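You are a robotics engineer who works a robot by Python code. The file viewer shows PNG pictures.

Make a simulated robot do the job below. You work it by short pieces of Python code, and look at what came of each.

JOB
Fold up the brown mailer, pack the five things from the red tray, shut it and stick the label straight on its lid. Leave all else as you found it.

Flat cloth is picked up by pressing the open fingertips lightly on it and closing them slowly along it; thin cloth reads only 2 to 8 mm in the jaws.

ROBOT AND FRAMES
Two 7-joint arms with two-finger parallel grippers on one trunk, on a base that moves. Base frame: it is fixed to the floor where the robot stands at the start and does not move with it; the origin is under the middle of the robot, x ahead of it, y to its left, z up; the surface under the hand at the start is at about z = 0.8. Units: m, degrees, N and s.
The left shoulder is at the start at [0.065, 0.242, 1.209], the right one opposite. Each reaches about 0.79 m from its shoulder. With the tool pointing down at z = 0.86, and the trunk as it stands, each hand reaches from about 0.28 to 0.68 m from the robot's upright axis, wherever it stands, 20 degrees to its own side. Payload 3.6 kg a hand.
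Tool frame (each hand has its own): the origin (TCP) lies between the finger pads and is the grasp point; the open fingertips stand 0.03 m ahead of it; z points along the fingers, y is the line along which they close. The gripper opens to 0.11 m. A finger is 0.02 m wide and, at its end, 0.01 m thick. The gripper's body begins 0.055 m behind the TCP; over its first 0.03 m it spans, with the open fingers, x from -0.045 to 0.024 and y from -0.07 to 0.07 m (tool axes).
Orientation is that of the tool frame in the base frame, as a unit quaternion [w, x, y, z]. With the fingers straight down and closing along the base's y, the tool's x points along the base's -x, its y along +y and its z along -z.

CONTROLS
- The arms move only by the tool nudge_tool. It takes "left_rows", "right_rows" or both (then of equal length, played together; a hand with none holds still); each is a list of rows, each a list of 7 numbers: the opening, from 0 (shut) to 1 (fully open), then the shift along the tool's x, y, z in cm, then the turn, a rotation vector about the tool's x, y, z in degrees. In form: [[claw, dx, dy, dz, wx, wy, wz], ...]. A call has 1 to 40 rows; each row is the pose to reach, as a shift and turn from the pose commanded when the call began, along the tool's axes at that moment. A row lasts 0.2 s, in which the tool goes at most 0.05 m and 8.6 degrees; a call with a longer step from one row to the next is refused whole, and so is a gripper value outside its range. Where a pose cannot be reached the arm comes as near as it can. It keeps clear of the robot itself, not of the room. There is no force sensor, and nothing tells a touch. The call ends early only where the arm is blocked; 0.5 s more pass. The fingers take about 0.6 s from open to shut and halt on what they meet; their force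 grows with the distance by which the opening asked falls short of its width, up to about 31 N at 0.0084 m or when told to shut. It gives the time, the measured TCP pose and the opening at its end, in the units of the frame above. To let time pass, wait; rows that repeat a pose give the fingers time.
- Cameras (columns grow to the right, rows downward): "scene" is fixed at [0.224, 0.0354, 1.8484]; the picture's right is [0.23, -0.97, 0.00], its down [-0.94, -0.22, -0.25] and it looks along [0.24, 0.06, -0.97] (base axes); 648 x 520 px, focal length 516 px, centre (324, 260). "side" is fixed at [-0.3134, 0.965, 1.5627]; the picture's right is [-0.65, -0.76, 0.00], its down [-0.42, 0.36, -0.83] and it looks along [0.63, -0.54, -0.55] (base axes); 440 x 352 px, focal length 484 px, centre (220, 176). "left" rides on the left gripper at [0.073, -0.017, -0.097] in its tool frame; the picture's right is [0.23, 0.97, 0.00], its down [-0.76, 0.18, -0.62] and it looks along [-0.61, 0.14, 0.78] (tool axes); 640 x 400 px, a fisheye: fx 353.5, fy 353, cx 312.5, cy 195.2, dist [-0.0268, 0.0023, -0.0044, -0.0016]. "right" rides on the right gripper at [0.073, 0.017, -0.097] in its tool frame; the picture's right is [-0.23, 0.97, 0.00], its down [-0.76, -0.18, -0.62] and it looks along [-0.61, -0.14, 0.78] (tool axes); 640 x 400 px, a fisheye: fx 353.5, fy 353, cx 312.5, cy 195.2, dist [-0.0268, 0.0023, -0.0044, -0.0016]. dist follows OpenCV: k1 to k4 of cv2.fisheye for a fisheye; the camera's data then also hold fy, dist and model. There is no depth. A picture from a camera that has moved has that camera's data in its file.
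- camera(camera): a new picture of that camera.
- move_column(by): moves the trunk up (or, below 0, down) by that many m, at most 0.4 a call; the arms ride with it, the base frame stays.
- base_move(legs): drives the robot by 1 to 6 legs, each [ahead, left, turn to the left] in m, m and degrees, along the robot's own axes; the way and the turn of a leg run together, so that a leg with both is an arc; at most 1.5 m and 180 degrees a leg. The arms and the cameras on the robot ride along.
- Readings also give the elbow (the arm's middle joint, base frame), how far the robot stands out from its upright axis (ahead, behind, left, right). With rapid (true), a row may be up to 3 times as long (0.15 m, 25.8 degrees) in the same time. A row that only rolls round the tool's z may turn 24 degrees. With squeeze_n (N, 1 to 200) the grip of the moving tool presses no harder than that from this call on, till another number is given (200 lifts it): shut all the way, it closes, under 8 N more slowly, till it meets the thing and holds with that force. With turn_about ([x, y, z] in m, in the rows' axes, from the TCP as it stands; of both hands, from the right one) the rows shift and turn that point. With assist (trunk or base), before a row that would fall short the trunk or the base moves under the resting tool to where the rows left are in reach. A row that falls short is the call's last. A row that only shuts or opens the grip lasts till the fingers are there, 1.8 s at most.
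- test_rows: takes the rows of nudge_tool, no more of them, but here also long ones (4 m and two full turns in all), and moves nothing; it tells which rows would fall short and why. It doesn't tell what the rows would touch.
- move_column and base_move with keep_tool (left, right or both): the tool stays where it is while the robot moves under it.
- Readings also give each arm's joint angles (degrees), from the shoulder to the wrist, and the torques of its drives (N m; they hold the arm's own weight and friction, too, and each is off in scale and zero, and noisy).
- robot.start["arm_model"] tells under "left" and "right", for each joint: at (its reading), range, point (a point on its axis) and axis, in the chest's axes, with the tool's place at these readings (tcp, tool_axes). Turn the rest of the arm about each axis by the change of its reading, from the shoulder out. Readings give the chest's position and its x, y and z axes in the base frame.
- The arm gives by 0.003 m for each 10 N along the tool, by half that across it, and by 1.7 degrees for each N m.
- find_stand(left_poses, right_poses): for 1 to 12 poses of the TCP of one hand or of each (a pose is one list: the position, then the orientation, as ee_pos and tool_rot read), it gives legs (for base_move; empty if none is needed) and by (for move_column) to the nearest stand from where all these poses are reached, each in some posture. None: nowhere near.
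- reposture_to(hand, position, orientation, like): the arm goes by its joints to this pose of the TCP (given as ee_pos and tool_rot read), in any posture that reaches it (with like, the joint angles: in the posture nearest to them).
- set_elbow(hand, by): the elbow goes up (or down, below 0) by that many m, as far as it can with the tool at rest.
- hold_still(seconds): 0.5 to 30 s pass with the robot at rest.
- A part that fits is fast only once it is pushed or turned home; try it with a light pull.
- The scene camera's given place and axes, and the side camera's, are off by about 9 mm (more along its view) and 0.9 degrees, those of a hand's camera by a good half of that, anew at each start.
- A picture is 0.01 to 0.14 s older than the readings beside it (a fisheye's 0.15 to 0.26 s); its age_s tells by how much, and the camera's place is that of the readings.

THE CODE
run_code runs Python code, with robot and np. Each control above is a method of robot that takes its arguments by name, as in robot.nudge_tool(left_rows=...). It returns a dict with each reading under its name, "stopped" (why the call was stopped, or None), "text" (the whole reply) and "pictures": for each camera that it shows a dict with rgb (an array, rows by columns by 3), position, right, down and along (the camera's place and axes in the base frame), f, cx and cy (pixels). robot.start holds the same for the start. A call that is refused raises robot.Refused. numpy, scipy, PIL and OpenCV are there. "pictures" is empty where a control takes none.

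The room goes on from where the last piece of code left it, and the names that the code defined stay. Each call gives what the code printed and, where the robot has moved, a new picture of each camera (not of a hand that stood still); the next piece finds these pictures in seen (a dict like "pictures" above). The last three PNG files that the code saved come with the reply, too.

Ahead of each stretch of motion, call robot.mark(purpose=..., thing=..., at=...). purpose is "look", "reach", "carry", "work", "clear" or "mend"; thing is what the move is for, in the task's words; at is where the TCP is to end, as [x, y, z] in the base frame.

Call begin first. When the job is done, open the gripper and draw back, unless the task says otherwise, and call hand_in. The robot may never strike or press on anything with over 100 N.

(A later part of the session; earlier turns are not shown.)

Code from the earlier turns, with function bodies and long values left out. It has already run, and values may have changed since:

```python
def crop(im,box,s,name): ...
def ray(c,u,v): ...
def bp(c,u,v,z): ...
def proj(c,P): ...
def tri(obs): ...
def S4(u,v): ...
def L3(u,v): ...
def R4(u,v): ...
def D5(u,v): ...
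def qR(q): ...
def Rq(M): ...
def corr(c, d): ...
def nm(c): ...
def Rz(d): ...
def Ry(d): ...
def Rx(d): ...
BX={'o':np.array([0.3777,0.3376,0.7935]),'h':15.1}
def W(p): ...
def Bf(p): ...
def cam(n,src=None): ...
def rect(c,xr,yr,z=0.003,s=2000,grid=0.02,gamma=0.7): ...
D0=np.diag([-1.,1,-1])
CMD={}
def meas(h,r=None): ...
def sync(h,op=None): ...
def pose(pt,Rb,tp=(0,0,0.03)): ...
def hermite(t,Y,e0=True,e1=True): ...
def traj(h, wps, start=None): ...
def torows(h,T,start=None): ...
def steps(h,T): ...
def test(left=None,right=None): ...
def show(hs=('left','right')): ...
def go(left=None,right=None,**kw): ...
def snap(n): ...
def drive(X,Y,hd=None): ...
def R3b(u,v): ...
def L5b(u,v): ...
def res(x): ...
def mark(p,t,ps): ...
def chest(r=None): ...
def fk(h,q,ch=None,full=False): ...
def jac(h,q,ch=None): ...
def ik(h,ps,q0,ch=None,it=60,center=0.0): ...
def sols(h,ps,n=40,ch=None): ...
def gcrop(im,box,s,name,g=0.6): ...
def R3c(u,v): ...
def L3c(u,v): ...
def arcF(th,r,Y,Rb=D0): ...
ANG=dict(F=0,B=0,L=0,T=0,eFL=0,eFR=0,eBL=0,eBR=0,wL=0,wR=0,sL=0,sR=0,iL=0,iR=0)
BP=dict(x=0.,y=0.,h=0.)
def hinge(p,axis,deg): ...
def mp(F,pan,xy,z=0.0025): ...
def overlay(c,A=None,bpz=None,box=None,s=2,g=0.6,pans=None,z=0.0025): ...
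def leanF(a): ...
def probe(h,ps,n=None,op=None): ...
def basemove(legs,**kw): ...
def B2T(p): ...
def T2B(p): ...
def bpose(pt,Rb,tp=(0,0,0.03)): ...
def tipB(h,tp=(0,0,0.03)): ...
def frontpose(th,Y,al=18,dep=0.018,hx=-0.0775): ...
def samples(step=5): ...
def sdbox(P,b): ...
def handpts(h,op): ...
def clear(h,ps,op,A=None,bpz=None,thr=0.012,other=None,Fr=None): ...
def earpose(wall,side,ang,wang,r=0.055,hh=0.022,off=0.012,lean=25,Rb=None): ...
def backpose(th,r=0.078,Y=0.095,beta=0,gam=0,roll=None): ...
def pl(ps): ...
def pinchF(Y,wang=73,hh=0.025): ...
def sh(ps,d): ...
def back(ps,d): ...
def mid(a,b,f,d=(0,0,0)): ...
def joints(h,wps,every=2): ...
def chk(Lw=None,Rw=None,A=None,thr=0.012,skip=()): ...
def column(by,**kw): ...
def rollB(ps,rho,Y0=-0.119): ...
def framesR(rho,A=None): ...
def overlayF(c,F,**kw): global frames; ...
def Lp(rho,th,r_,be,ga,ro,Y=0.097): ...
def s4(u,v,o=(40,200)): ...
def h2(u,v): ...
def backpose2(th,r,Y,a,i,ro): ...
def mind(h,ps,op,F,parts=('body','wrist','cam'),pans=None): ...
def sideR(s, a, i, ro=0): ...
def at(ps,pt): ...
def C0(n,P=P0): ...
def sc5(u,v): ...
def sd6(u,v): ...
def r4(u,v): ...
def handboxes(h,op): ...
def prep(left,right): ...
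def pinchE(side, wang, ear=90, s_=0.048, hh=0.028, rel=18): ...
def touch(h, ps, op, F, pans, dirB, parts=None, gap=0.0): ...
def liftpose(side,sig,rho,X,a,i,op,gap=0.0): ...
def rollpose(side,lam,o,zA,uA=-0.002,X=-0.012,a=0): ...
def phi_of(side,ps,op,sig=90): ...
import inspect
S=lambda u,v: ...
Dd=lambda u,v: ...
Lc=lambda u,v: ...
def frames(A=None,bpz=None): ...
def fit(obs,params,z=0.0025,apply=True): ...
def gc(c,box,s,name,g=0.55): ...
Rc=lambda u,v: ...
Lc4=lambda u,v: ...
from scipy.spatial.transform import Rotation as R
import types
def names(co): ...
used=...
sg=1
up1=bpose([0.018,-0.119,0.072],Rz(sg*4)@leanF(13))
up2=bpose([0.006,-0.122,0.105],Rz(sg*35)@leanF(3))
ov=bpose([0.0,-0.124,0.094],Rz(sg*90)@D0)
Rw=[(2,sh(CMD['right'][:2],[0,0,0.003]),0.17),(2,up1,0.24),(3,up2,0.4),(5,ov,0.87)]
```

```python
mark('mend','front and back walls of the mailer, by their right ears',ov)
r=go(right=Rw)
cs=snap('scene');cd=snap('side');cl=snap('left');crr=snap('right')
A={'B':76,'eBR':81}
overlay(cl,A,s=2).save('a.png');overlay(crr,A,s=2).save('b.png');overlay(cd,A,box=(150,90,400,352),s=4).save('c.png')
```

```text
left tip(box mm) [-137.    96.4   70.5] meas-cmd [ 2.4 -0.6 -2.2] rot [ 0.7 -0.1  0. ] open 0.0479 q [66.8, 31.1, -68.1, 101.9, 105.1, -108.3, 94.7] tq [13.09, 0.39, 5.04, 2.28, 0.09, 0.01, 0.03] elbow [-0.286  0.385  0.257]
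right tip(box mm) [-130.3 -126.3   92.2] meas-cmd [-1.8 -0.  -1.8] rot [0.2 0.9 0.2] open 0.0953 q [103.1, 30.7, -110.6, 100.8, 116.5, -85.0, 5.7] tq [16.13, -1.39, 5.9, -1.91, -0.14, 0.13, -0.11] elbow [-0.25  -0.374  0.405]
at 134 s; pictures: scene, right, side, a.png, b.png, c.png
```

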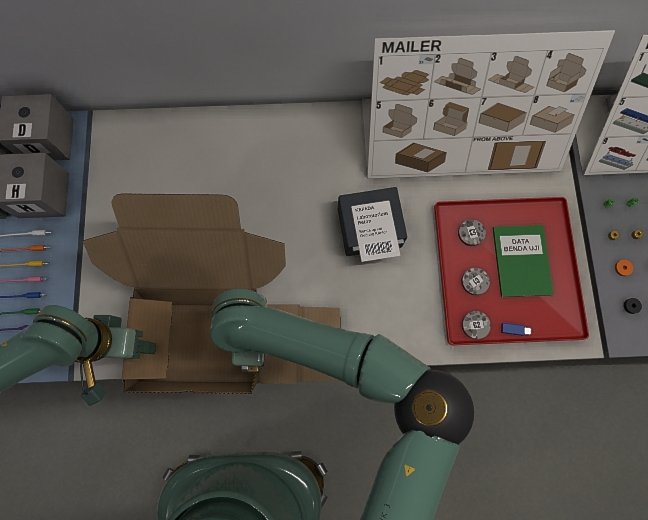

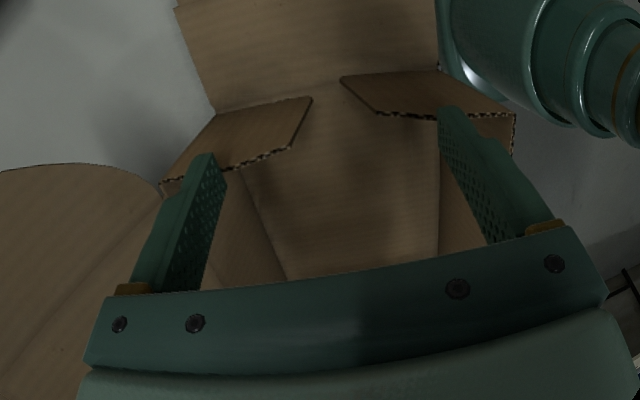

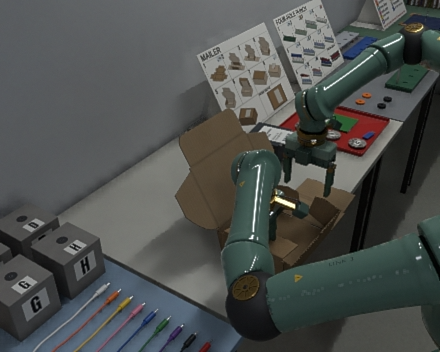

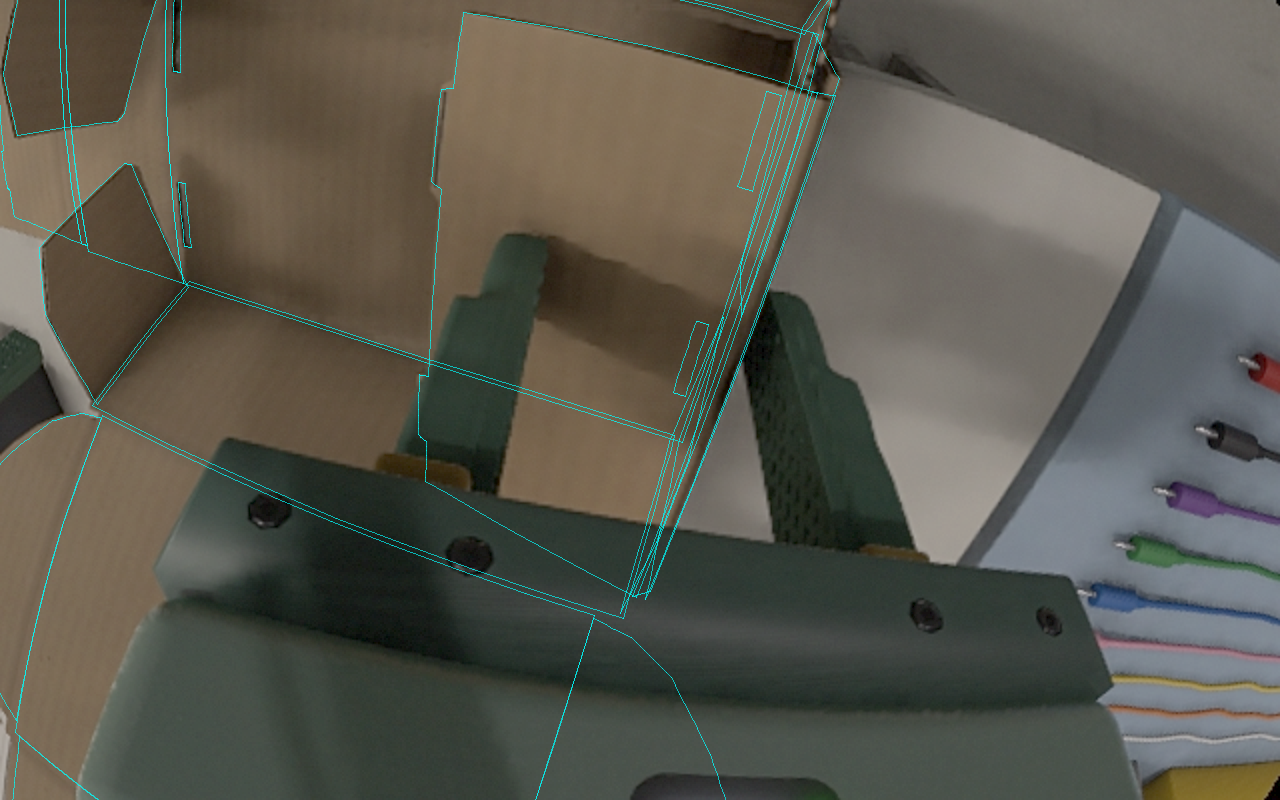

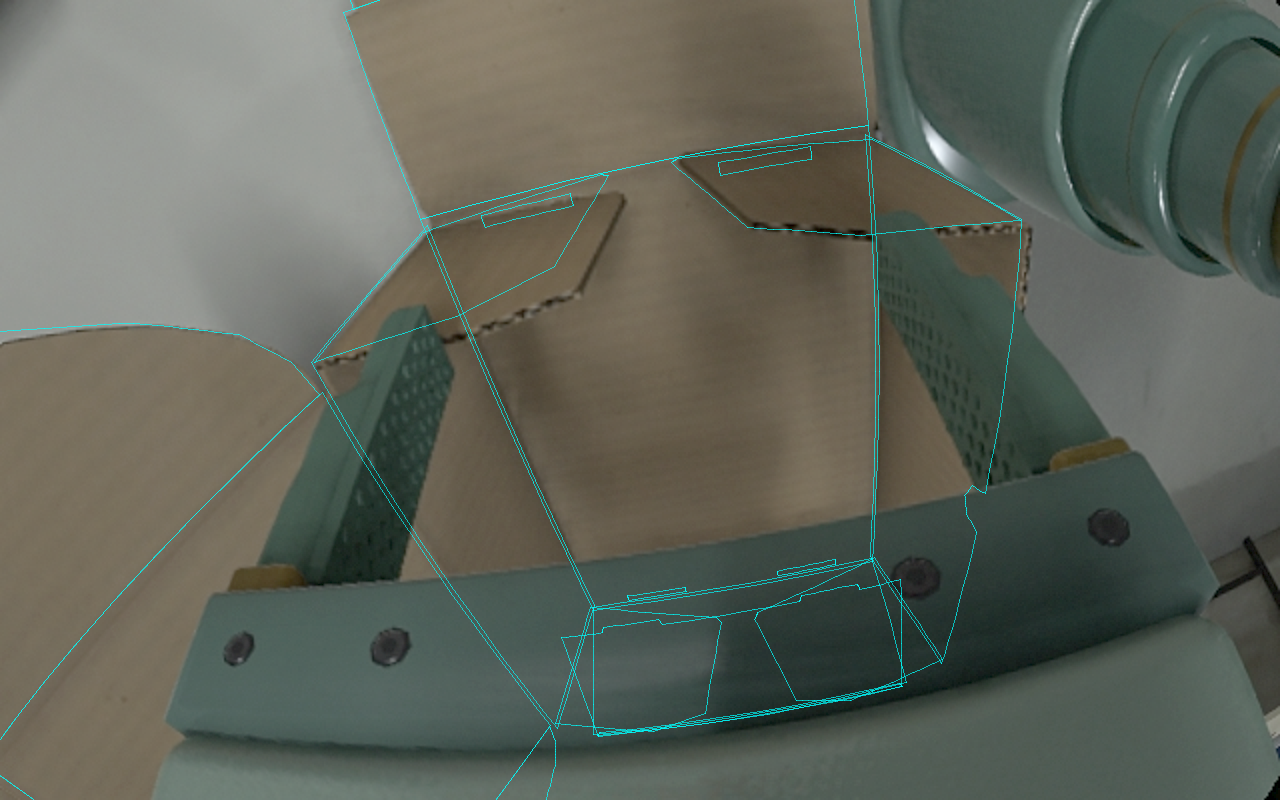

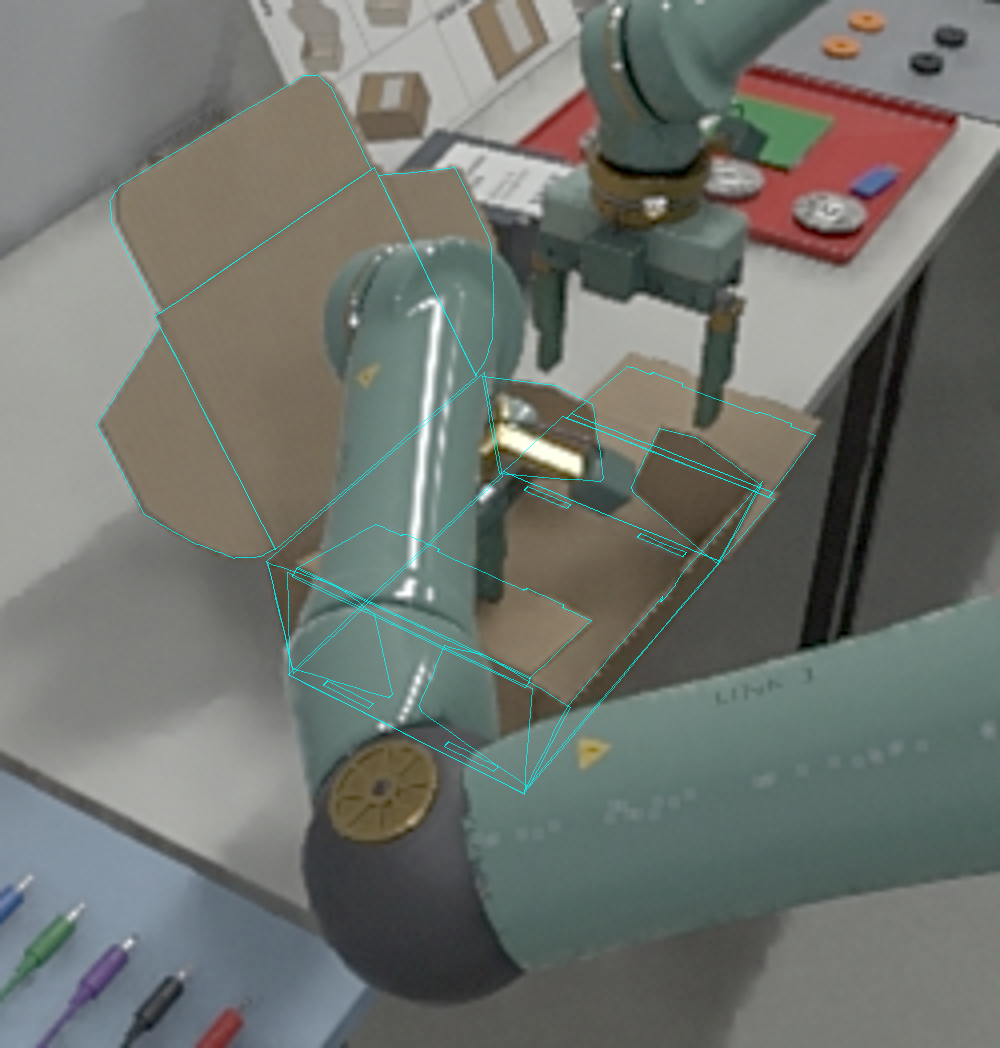

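```python
ANG.update(B=76,eBR=87)
sync('right',0.87); 
CMD['left'][0]=CMD['left'][0]+Rz(BX['h'])@np.array([0.0022,-0.0005,-0.003])
RE=Rz(90)@D0
ee=lambda z:bpose([0.0,-0.1215,z],RE)
Rw=[(2,ee(0.081),0.089/0.11),(2,ee(0.0768),0.074/0.11),(2,ee(0.0725),0.061/0.11),(2,ee(0.0678),0.048/0.11)]
lup=rollpose('L',14,0.052,0.072,X=-0.020)
print(np.round(T2B(Bf(lup[0]+lup[1]@[0,0,0.03]))*1000,1),np.round(T2B(Bf(CMD['left'][0]+CMD['left'][1]@[0,0,0.03]))*1000,1), np.round(np.degrees(R.from_matrix(lup[1].T@CMD['left'][1]).as_rotvec()),1))
for o in (-0.024,0.024): print(np.round(T2B(Bf(CMD['left'][0]+CMD['left'][1]@[0,o,0.03]))*1000,1))
```

```text
[-20.   95.8  78.3] [-18.2  98.1  69.7] [-1.8  0.4  1.4]
[-18.8  74.7  74.8]
[-17.6 121.6  64.6]
at 134 s; pictures: none, as the robot has not moved
```

```python
lup=sh(CMD['left'][:2],[0,0,0.006])
mark('work','front and back walls of the mailer, by their right ears',Rw[-1][1])
r=go(left=[(2,lup,0.049/0.11),(6,lup,0.049/0.11)],right=Rw)
cs=snap('scene');cd=snap('side');cl=snap('left');crr=snap('right')
A={'B':90,'F':90,'iL':95}
overlay(cl,A,s=2).save('a.png');overlay(crr,A,s=2).save('b.png');overlay(cs,A,box=(20,180,380,440),s=3).save('c.png')
```

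```text
left tip(box mm) [-139.    96.2   75.9] meas-cmd [-1.8 -0.2  0.2] rot [ 0.5 -0.2 -0.1] open 0.049 q [67.3, 31.2, -68.1, 102.2, 105.8, -108.5, 95.2] tq [13.99, 0.11, 5.76, 3.13, 0.32, 0.17, 0.06] elbow [-0.287  0.386  0.256]
right tip(box mm) [-128.7 -123.4   76.2] meas-cmd [-0.2  0.4  8.4] rot [-0.  -0.3 -0. ] open 0.0463 q [100.9, 29.7, -111.1, 100.1, 112.5, -83.1, 6.6] tq [9.82, -2.74, 2.66, -2.47, -0.39, 0.46, -0.1] elbow [-0.246 -0.366  0.393]
at 135 s; pictures: scene, right, left, side, a.png, b.png, c.png
```

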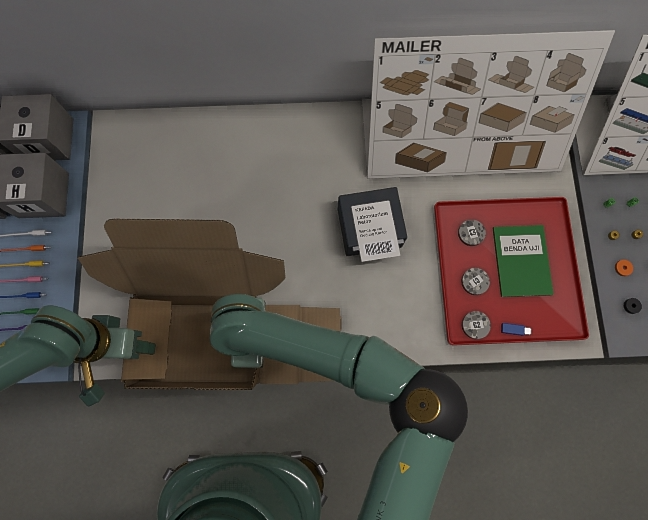

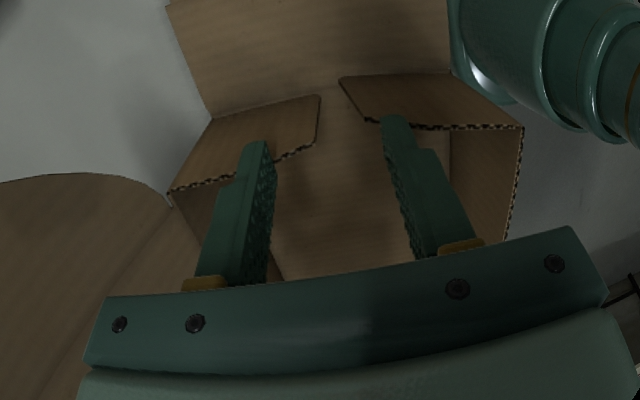

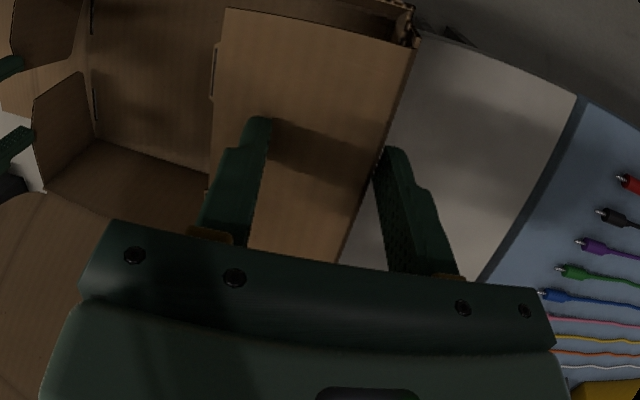

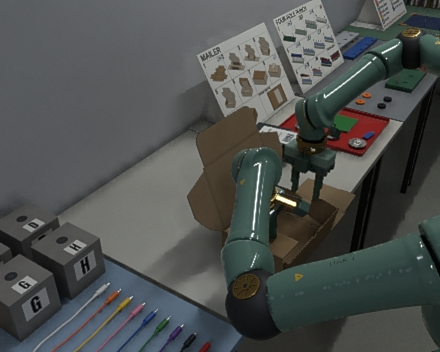

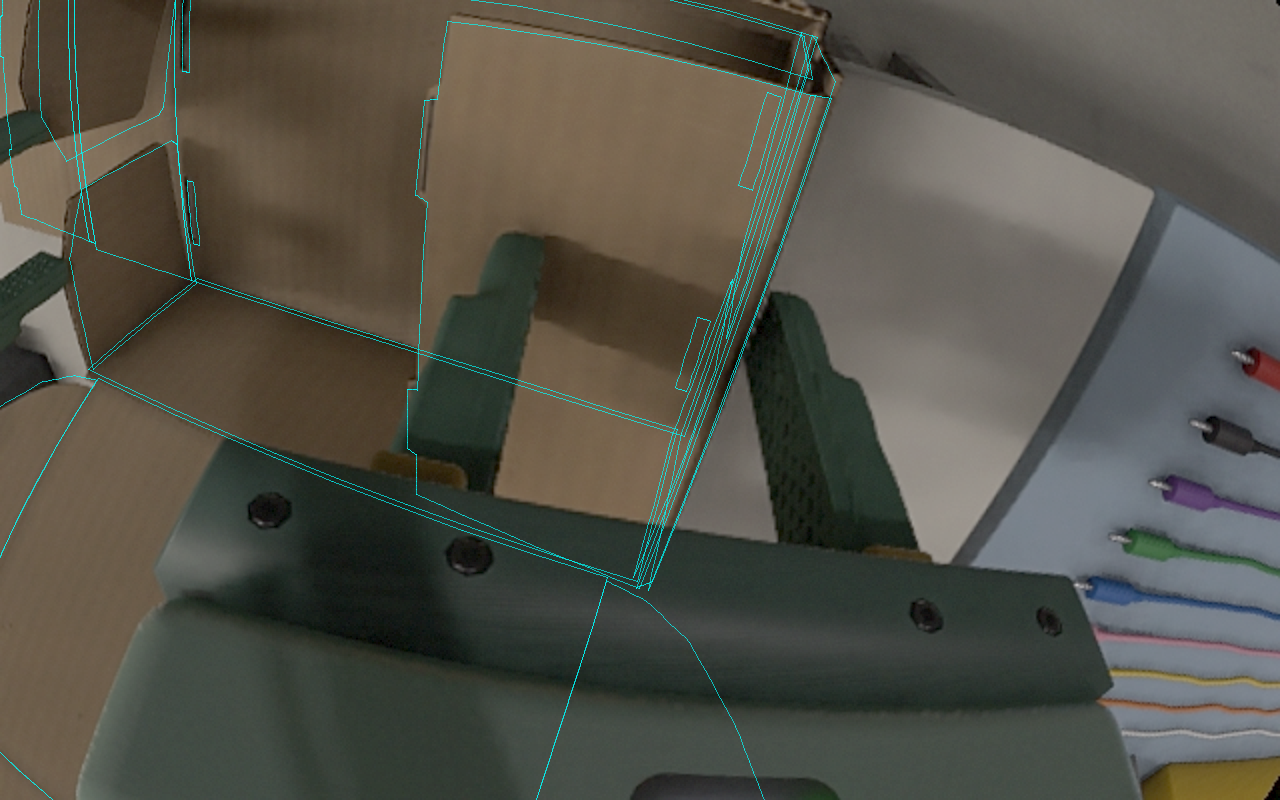

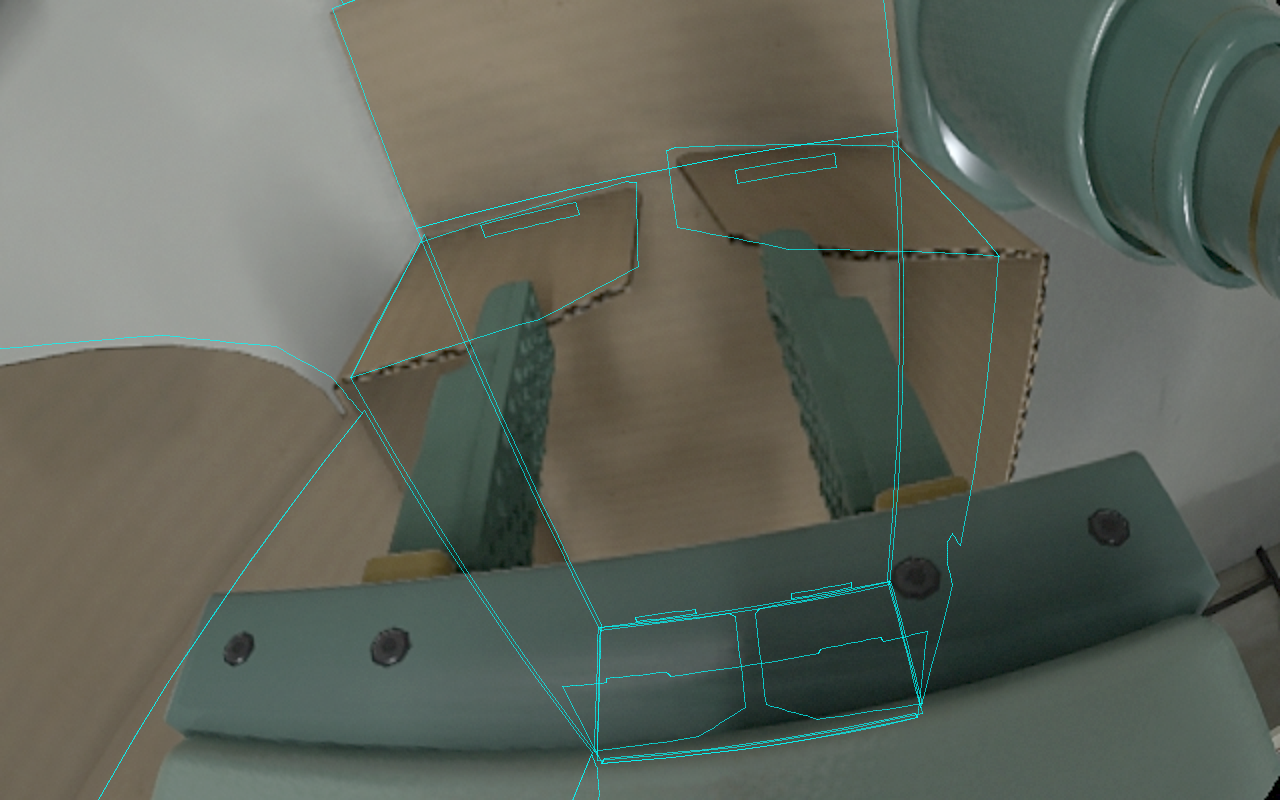

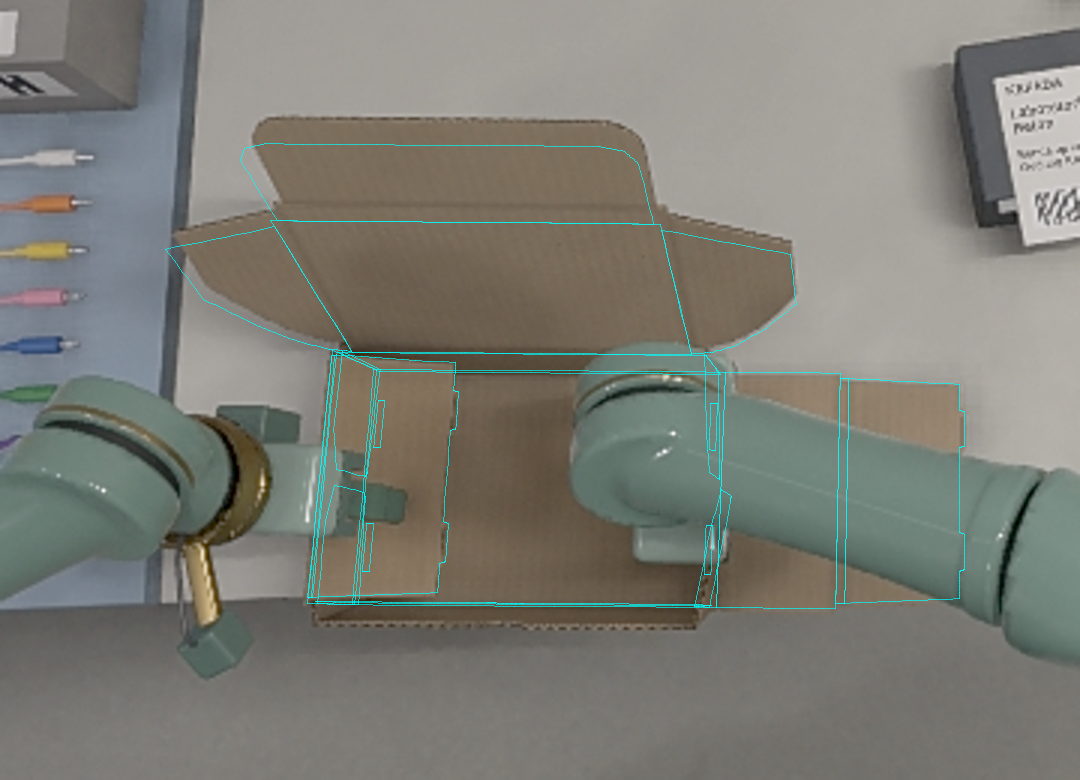

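```python
obs=[(crr,'eFR',(-152,-115.5),Rc(1046,256),0.00125),(crr,'eFR',(-136,-188),Rc(728,237),0.00125),(crr,'eFR',(-81,-187),Rc(679,160),0.00125),
(crr,'eBR',(152,-115.5),Rc(340,385),0.00125),(crr,'eBR',(136,-188),Rc(629,287),0.00125),(crr,'eBR',(81,-187),Rc(641,190),0.00125),
(crr,'sR',(77.5,-196.5),Rc(334,9)),(crr,'sR',(77.5,-119),Rc(421,231)),(crr,'sR',(-77.5,-119),Rc(901,146)),
(cl,'eFR',(-136,-188),Rc(55,138),0.00125),(cl,'eFR',(-81,-187),Rc(140,117),0.00125),(cl,'eBR',(136,-188),Rc(67,198),0.00125),(cl,'eBR',(81,-187),Rc(163,142),0.00125),(cl,'F',(-153.5,115.5),Rc(826,14),0.00125),(cl,'iL',(-70.5,277.3),Rc(452,14),0),
(cs,'F',(-153.5,115.5),(20+314/3-.5,180+623/3-.5)),(cs,'F',(-153.5,-115.5),(20+696/3-.5,180+627/3-.5)),(cs,'iR',(70.5,-277.3),(20+962/3-.5,180+383/3-.5)),(cs,'iR',(-70.5,-277.3),(20+959/3-.5,180+598/3-.5))]
fit(obs,['x','y','h','F','B','eFR','eBR','iL','sR'])
overlay(cl,s=2).save('a.png');overlay(crr,s=2).save('b.png')
F=frames()
for k,sx in(('eFR',-1),('eBR',1)):
    print(k,[np.round(T2B(mp(F,k,(sx*a,-b),0.00125))*1000,1) for a,b in((152,115.5),(148.5,165),(136,188),(80,185))])
```

```text
{'x': -124.9, 'y': -1.4, 'h': -2.4, 'F': 81.8, 'B': 86.1, 'eFR': 81.0, 'eBR': 88.3, 'iL': 97.0, 'sR': 2.2} res [-1.6 -4.9  0.4  0.4  1.1 -0.8 -0.3 -3.  -0.2 -1.3 -1.6  0.2  0.3  1.2  0.5 -0.6  0.4 -6.3 -4.6  3.4  2.9 -2.2  4.3  2.   3.3  0.5  5.7 -0.  -0.  -0.  -0.6
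 -0.  -0.6 -0.5 -1.3  0.7 -0.3  0.9]
eFR [array([ -88.1, -115.5,   75. ]), array([ -39.2, -123.3,   78.5]), array([ -14.9, -126.9,   69.3]), array([  -9.9, -126.4,   13.5])]
eBR [array([  82.6, -115.5,   75.6]), array([  33. , -116.9,   75.5]), array([   9.2, -117.6,   64.6]), array([   8.4, -117.5,    8.5])]
at 135 s; pictures: a.png, b.png
```

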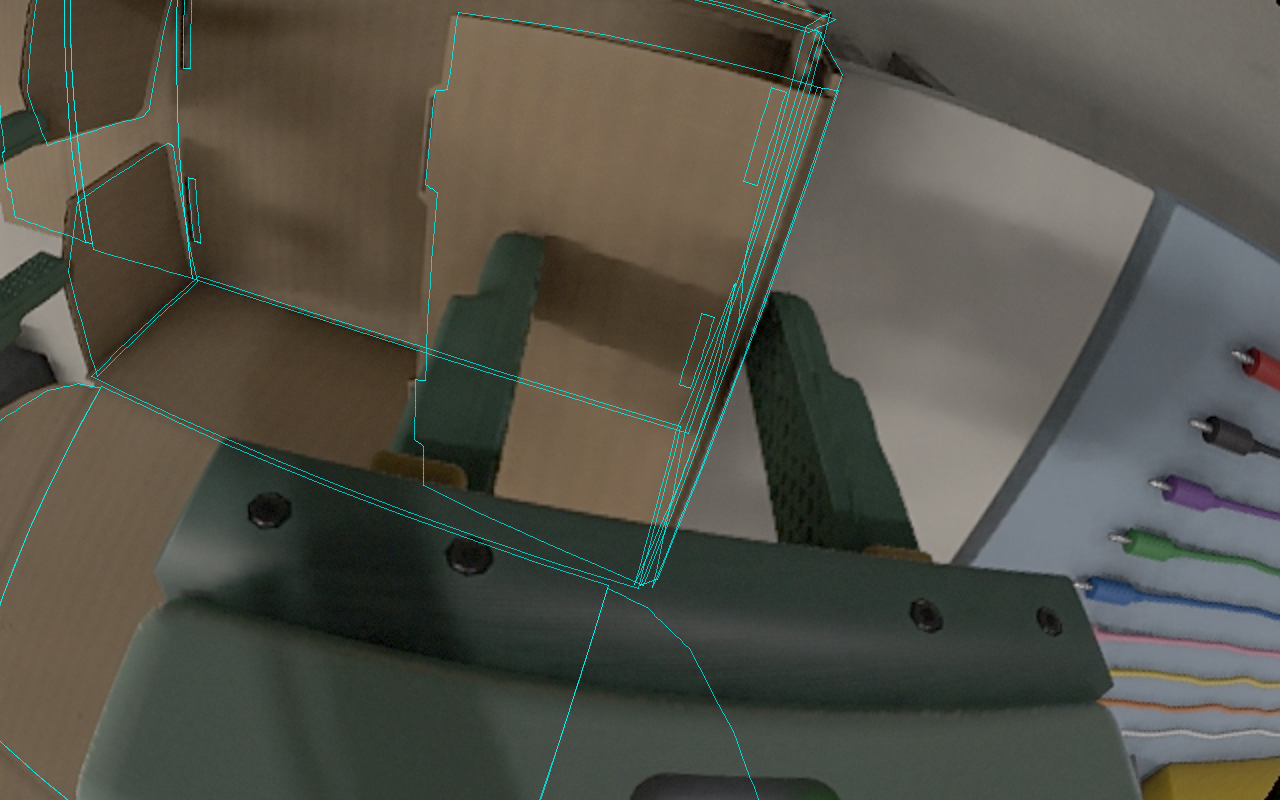

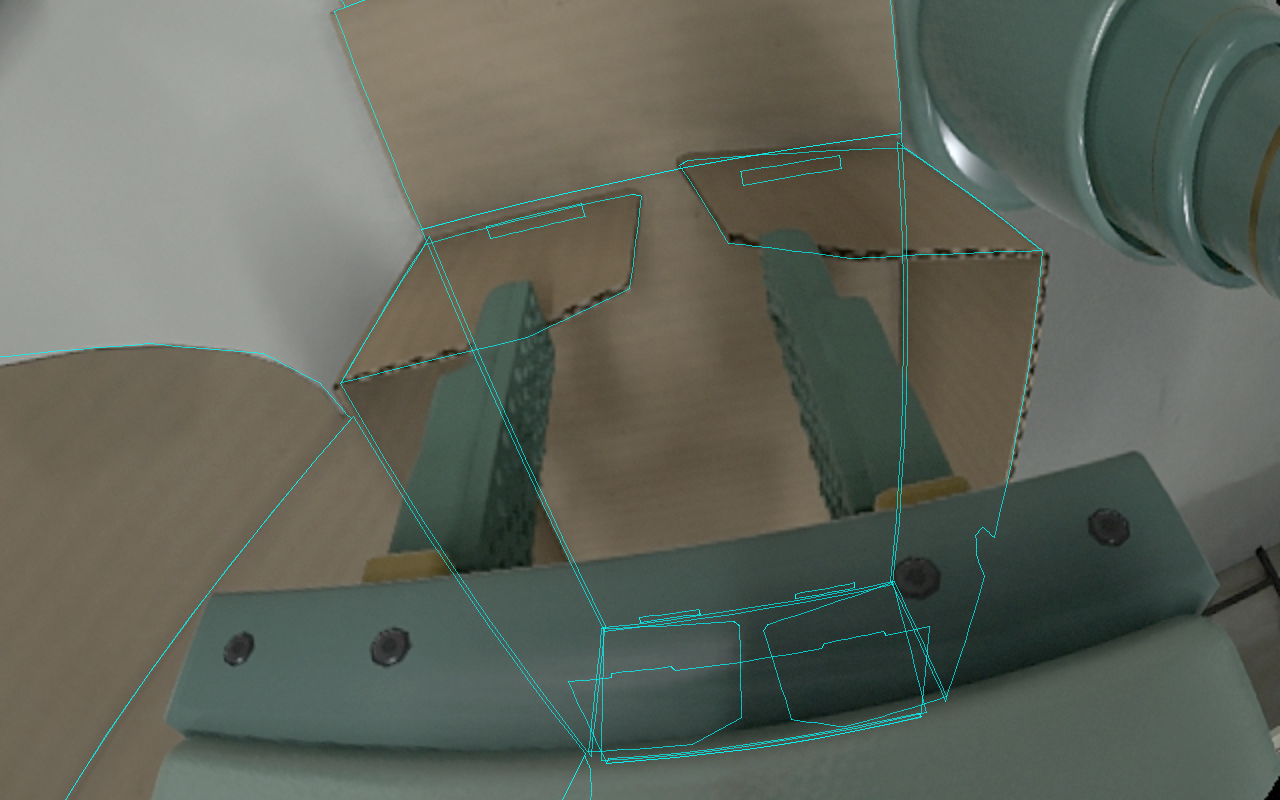

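```python
c0=CMD['right'][:2]
Rw=[(3,sh(c0,[0.001,0,-0.003]),0.038/0.11),(3,sh(c0,[0.0005,0,-0.0055]),0.027/0.11)]
r=go(right=Rw)
cs=snap('scene');cl=snap('left');crr=snap('right')
A={'B':90,'F':90}
overlay(cl,A,s=2).save('a.png');overlay(crr,A,s=2).save('b.png')
```

```text
left tip(box mm) [-139.3   96.2   75.9] meas-cmd [-2.1 -0.3  0.2] rot [ 0.6 -0.1 -0.1] open 0.049 q [67.3, 31.2, -68.1, 102.3, 105.9, -108.6, 95.2] tq [14.38, 0.43, 6.06, 2.33, 0.09, 0.13, -0.01] elbow [-0.287  0.386  0.256]
right tip(box mm) [-125.9 -122.1   69.9] meas-cmd [2.  1.6 7.6] rot [-0.4 -0.7  0.1] open 0.0268 q [100.4, 29.4, -111.3, 99.6, 111.6, -82.8, 6.5] tq [9.88, -2.49, 1.64, -2.11, -0.35, 0.26, -0.14] elbow [-0.249 -0.365  0.39 ]
at 137 s; pictures: scene, right, side, a.png, b.png
```

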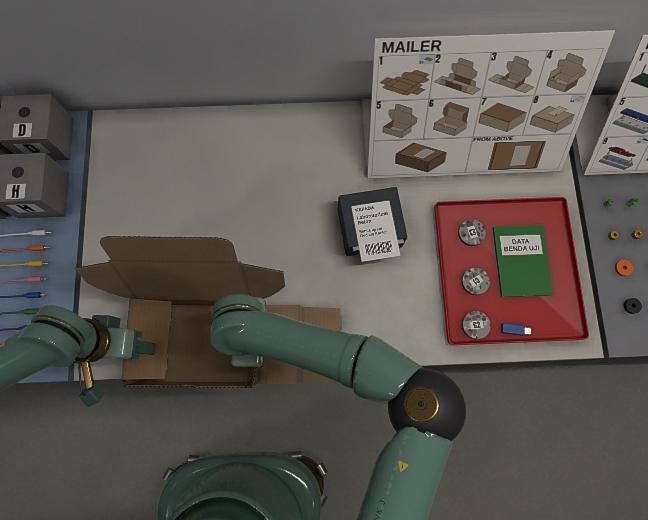

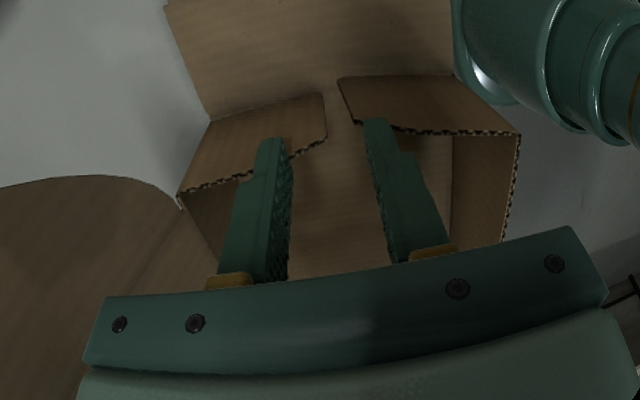

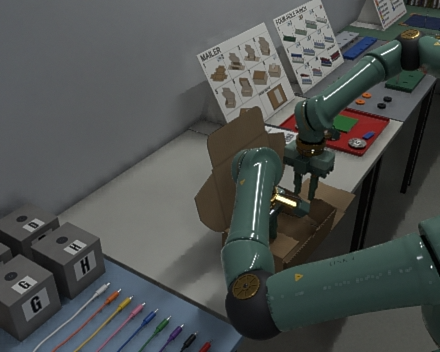

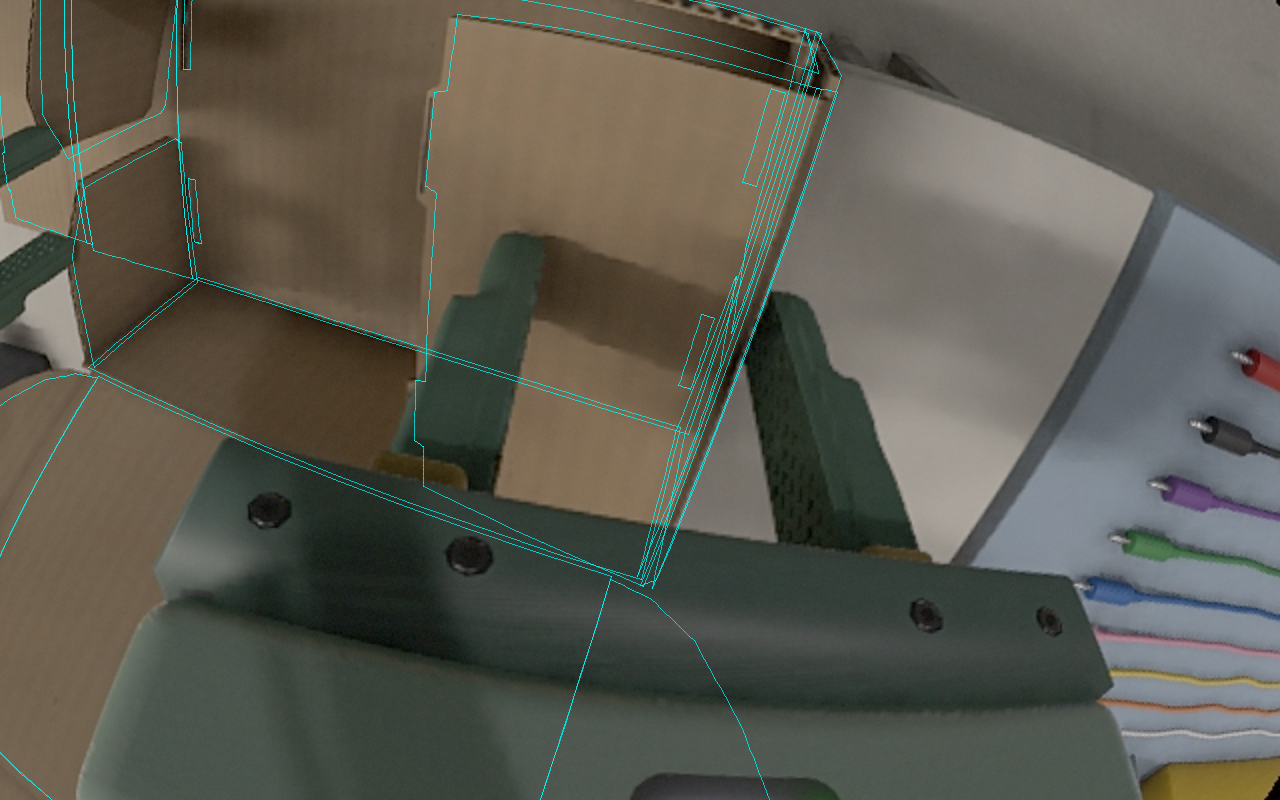

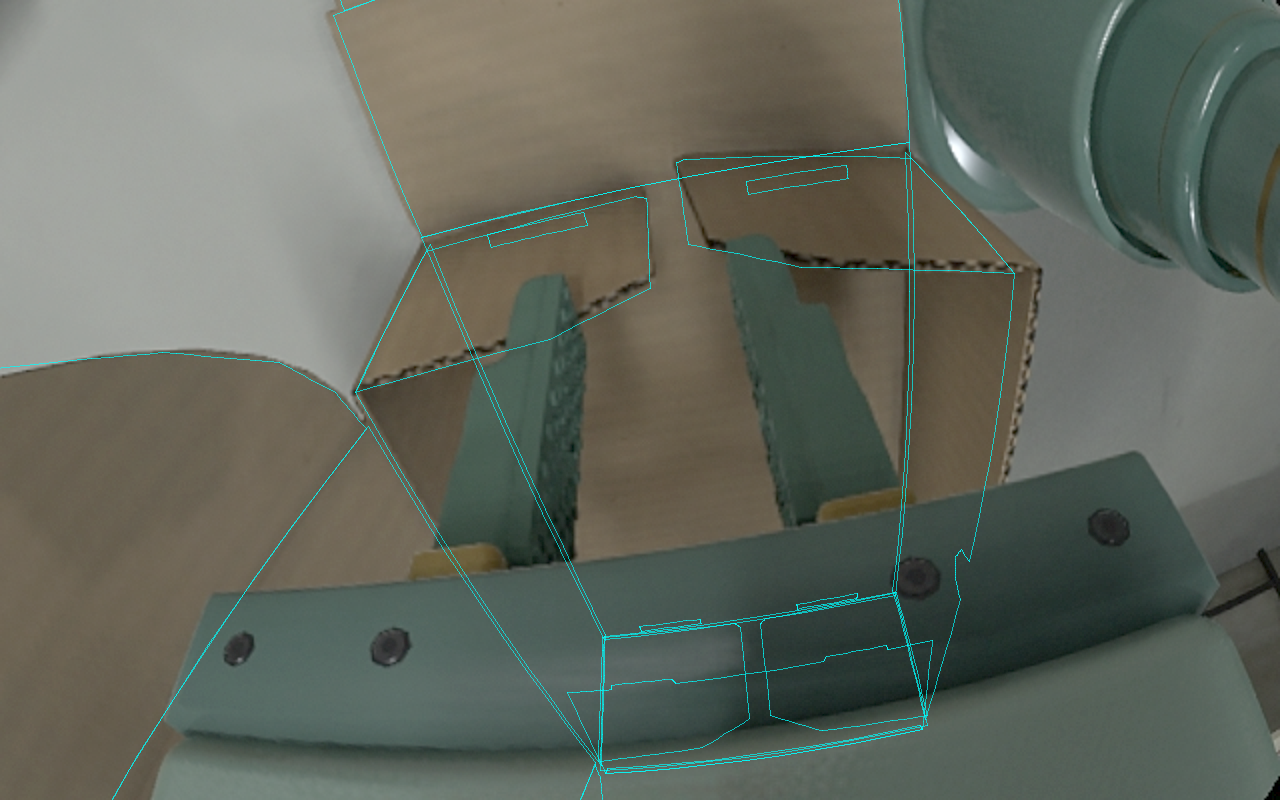

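```python
ANG.update(F=86.5,B=90)
X0=-0.016
p1=rollpose('L',10,0.047,0.058,X=X0);p2=rollpose('L',8,0.043,0.046,X=X0);p3=rollpose('L',4,0.033,0.034,X=X0);p4=rollpose('L',1,0.022,0.027,X=X0)
mark('work','left inner wall of the mailer',p4)
r=go(left=[(2,p1,0.047/0.11),(2,p2,0.043/0.11)])
dz=(meas('left')[0]-CMD['left'][0])[2]
if not r['stopped'] and dz<0.005:
    r=go(left=[(2,p3,0.033/0.11),(2,p4,0.022/0.11)])
cs=snap('scene');cl=snap('left');crr=snap('right');cd=snap('side')
A={'sL':90,'iL':160}
overlay(cl,A,s=2).save('a.png');gc(cs,(105,280,215,405),8,'b.png')
```

```text
left tip(box mm) [-139.6   97.5   47.8] meas-cmd [-2.9 -1.4 -1.2] rot [ 0.4 -0.2  0.1] open 0.0435 q [66.4, 29.4, -71.2, 100.2, 101.7, -109.0, 97.7] tq [15.01, 0.6, 5.54, 2.38, -0.11, -0.27, 0.08] elbow [-0.283  0.377  0.25 ]
right tip(box mm) [-125.5 -122.    70. ] meas-cmd [2.5 1.8 7.7] rot [-0.2 -0.9 -0. ] open 0.0267 q [100.3, 29.6, -111.2, 99.8, 111.3, -82.6, 6.6] tq [8.25, -1.78, 1.02, -2.58, 0.02, 0.21, -0.19] elbow [-0.248 -0.366  0.389]
left tip(box mm) [-138.6  107.8   29.1] meas-cmd [-2.2 -1.4  1.9] rot [ 0.6 -0.3 -0.1] open 0.0221 q [67.6, 26.9, -75.7, 97.3, 100.1, -112.8, 100.9] tq [12.7, 2.63, 4.59, 2.06, -0.08, -0.59, 0.07] elbow [-0.278  0.361  0.25 ]
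right tip(box mm) [-125.5 -121.9   70.1] meas-cmd [2.5 1.8 7.8] rot [-0.1 -1.   0. ] open 0.0267 q [100.3, 29.5, -111.1, 99.8, 111.2, -82.5, 6.5] tq [8.58, -1.61, 0.98, -1.84, -0.05, 0.0, -0.19] elbow [-0.248 -0.366  0.389]
at 140 s; pictures: scene, left, side, a.png, b.png
```

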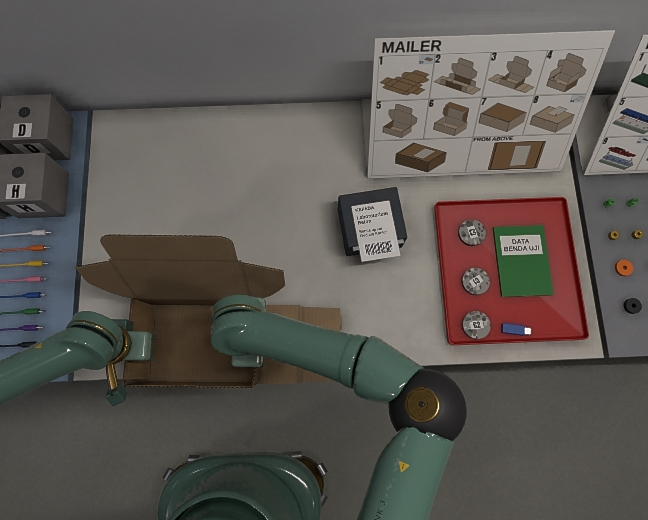

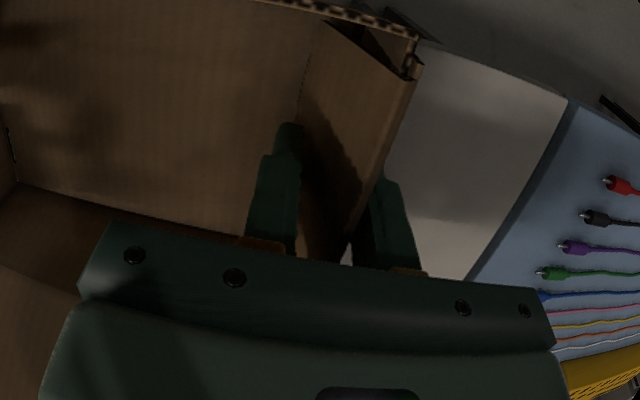

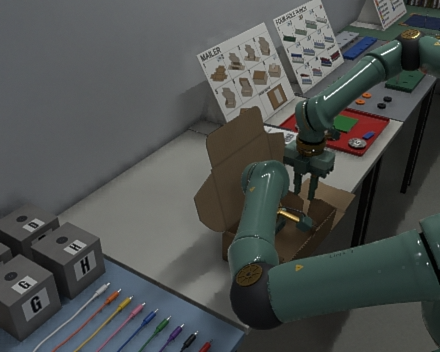

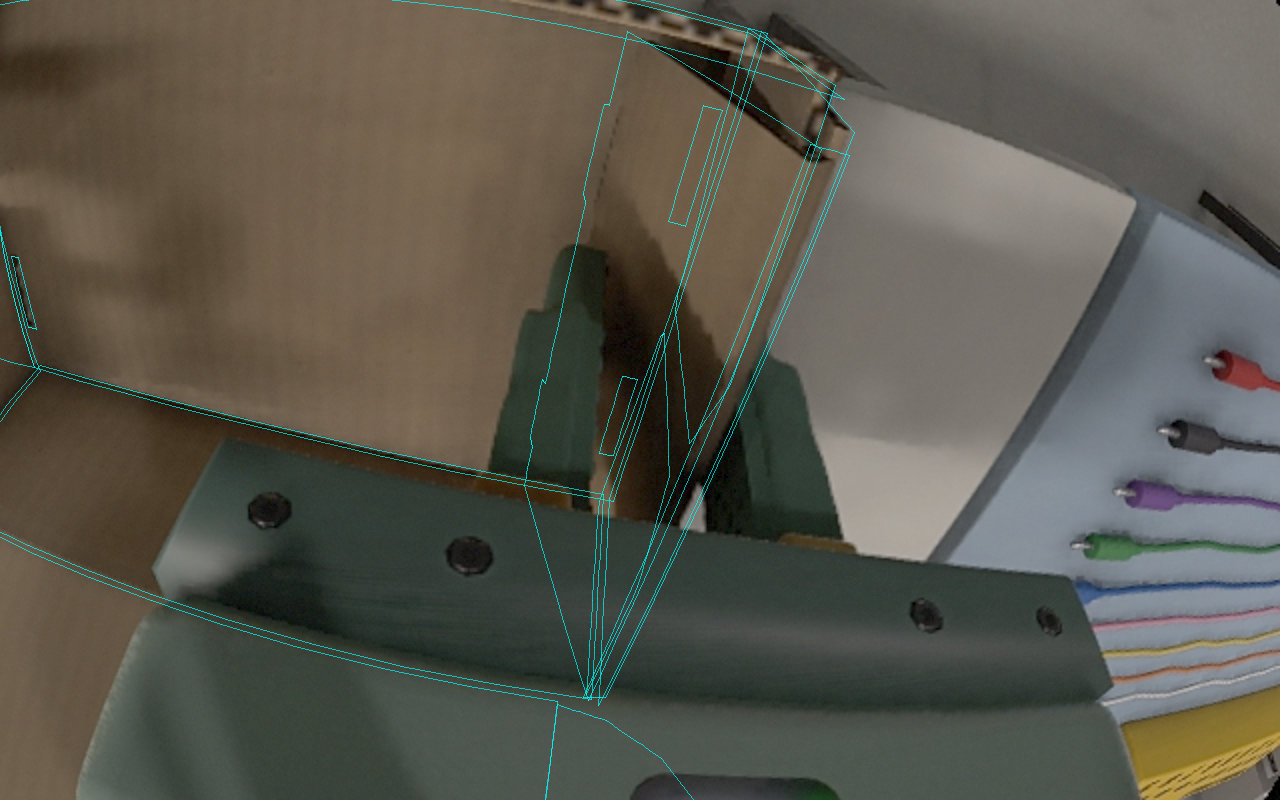

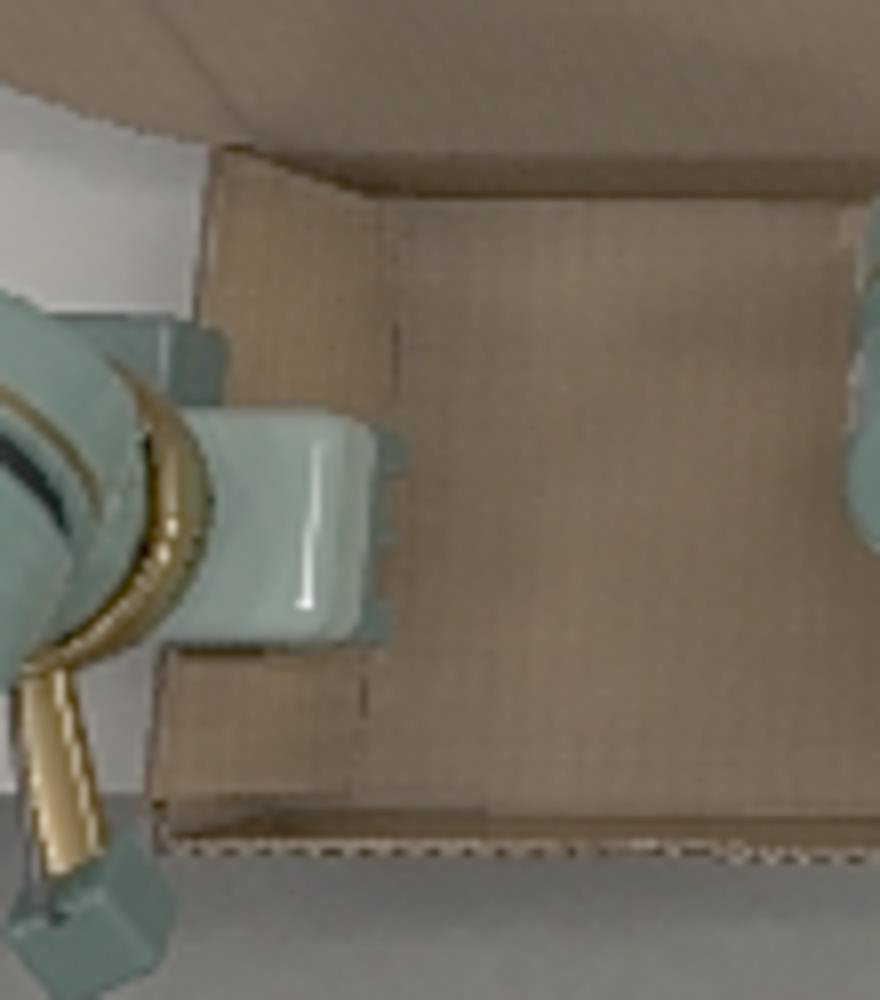

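```python
Rv=sideR(1,0,90)
q1=bpose([X0,0.1165,0.026],Rv);q2=bpose([X0,0.1165,0.020],Rv)
print(clear('left',q2,0.08,{'sL':90,'iL':180},thr=0.01,other=CMD['right']))
r=go(left=[(3,q1,0.006/0.11),(2,q1,0.0),(2,q2,0.0)])
cs=snap('scene');cl=snap('left');crr=snap('right');cd=snap('side')
A={'sL':90,'iL':180}
overlay(cl,A,s=2).save('a.png');gc(cs,(105,280,215,405),8,'b.png');gc(cl,(280,0,460,270),4,'c.png')
```

```text
['f+/eBL:9', 'f+tip/eFL:2', 'f+/eFL:2', 'f-tip/eFL:4', 'f-/eFL:4', 'f+tip/sL:1', 'f+/sL:1', 'f-tip/sL:6', 'f-/sL:6', 'f+/pL:1', 'f-/pL:-0', 'f+tip/iL:7', 'f+/iL:7', 'f-tip/iL:-0', 'f-/iL:-0']
left tip(box mm) [-138.3  113.8   26.9] meas-cmd [-2.3 -1.9  6.9] rot [ 0.2 -0.1 -0.1] open 0.0085 q [67.4, 27.4, -76.0, 97.2, 99.9, -112.8, 100.5] tq [9.43, 2.89, 1.78, 0.17, -0.09, -0.84, 0.02] elbow [-0.281  0.367  0.25 ]
right tip(box mm) [-125.5 -121.8   70.1] meas-cmd [2.5 2.  7.8] rot [-0.1 -1.1  0. ] open 0.0273 q [100.2, 29.6, -111.1, 99.7, 111.1, -82.4, 6.4] tq [7.51, -2.2, 0.86, -1.82, 0.18, 0.07, -0.19] elbow [-0.248 -0.366  0.389]
at 142 s; pictures: scene, left, side, a.png, b.png, c.png
```

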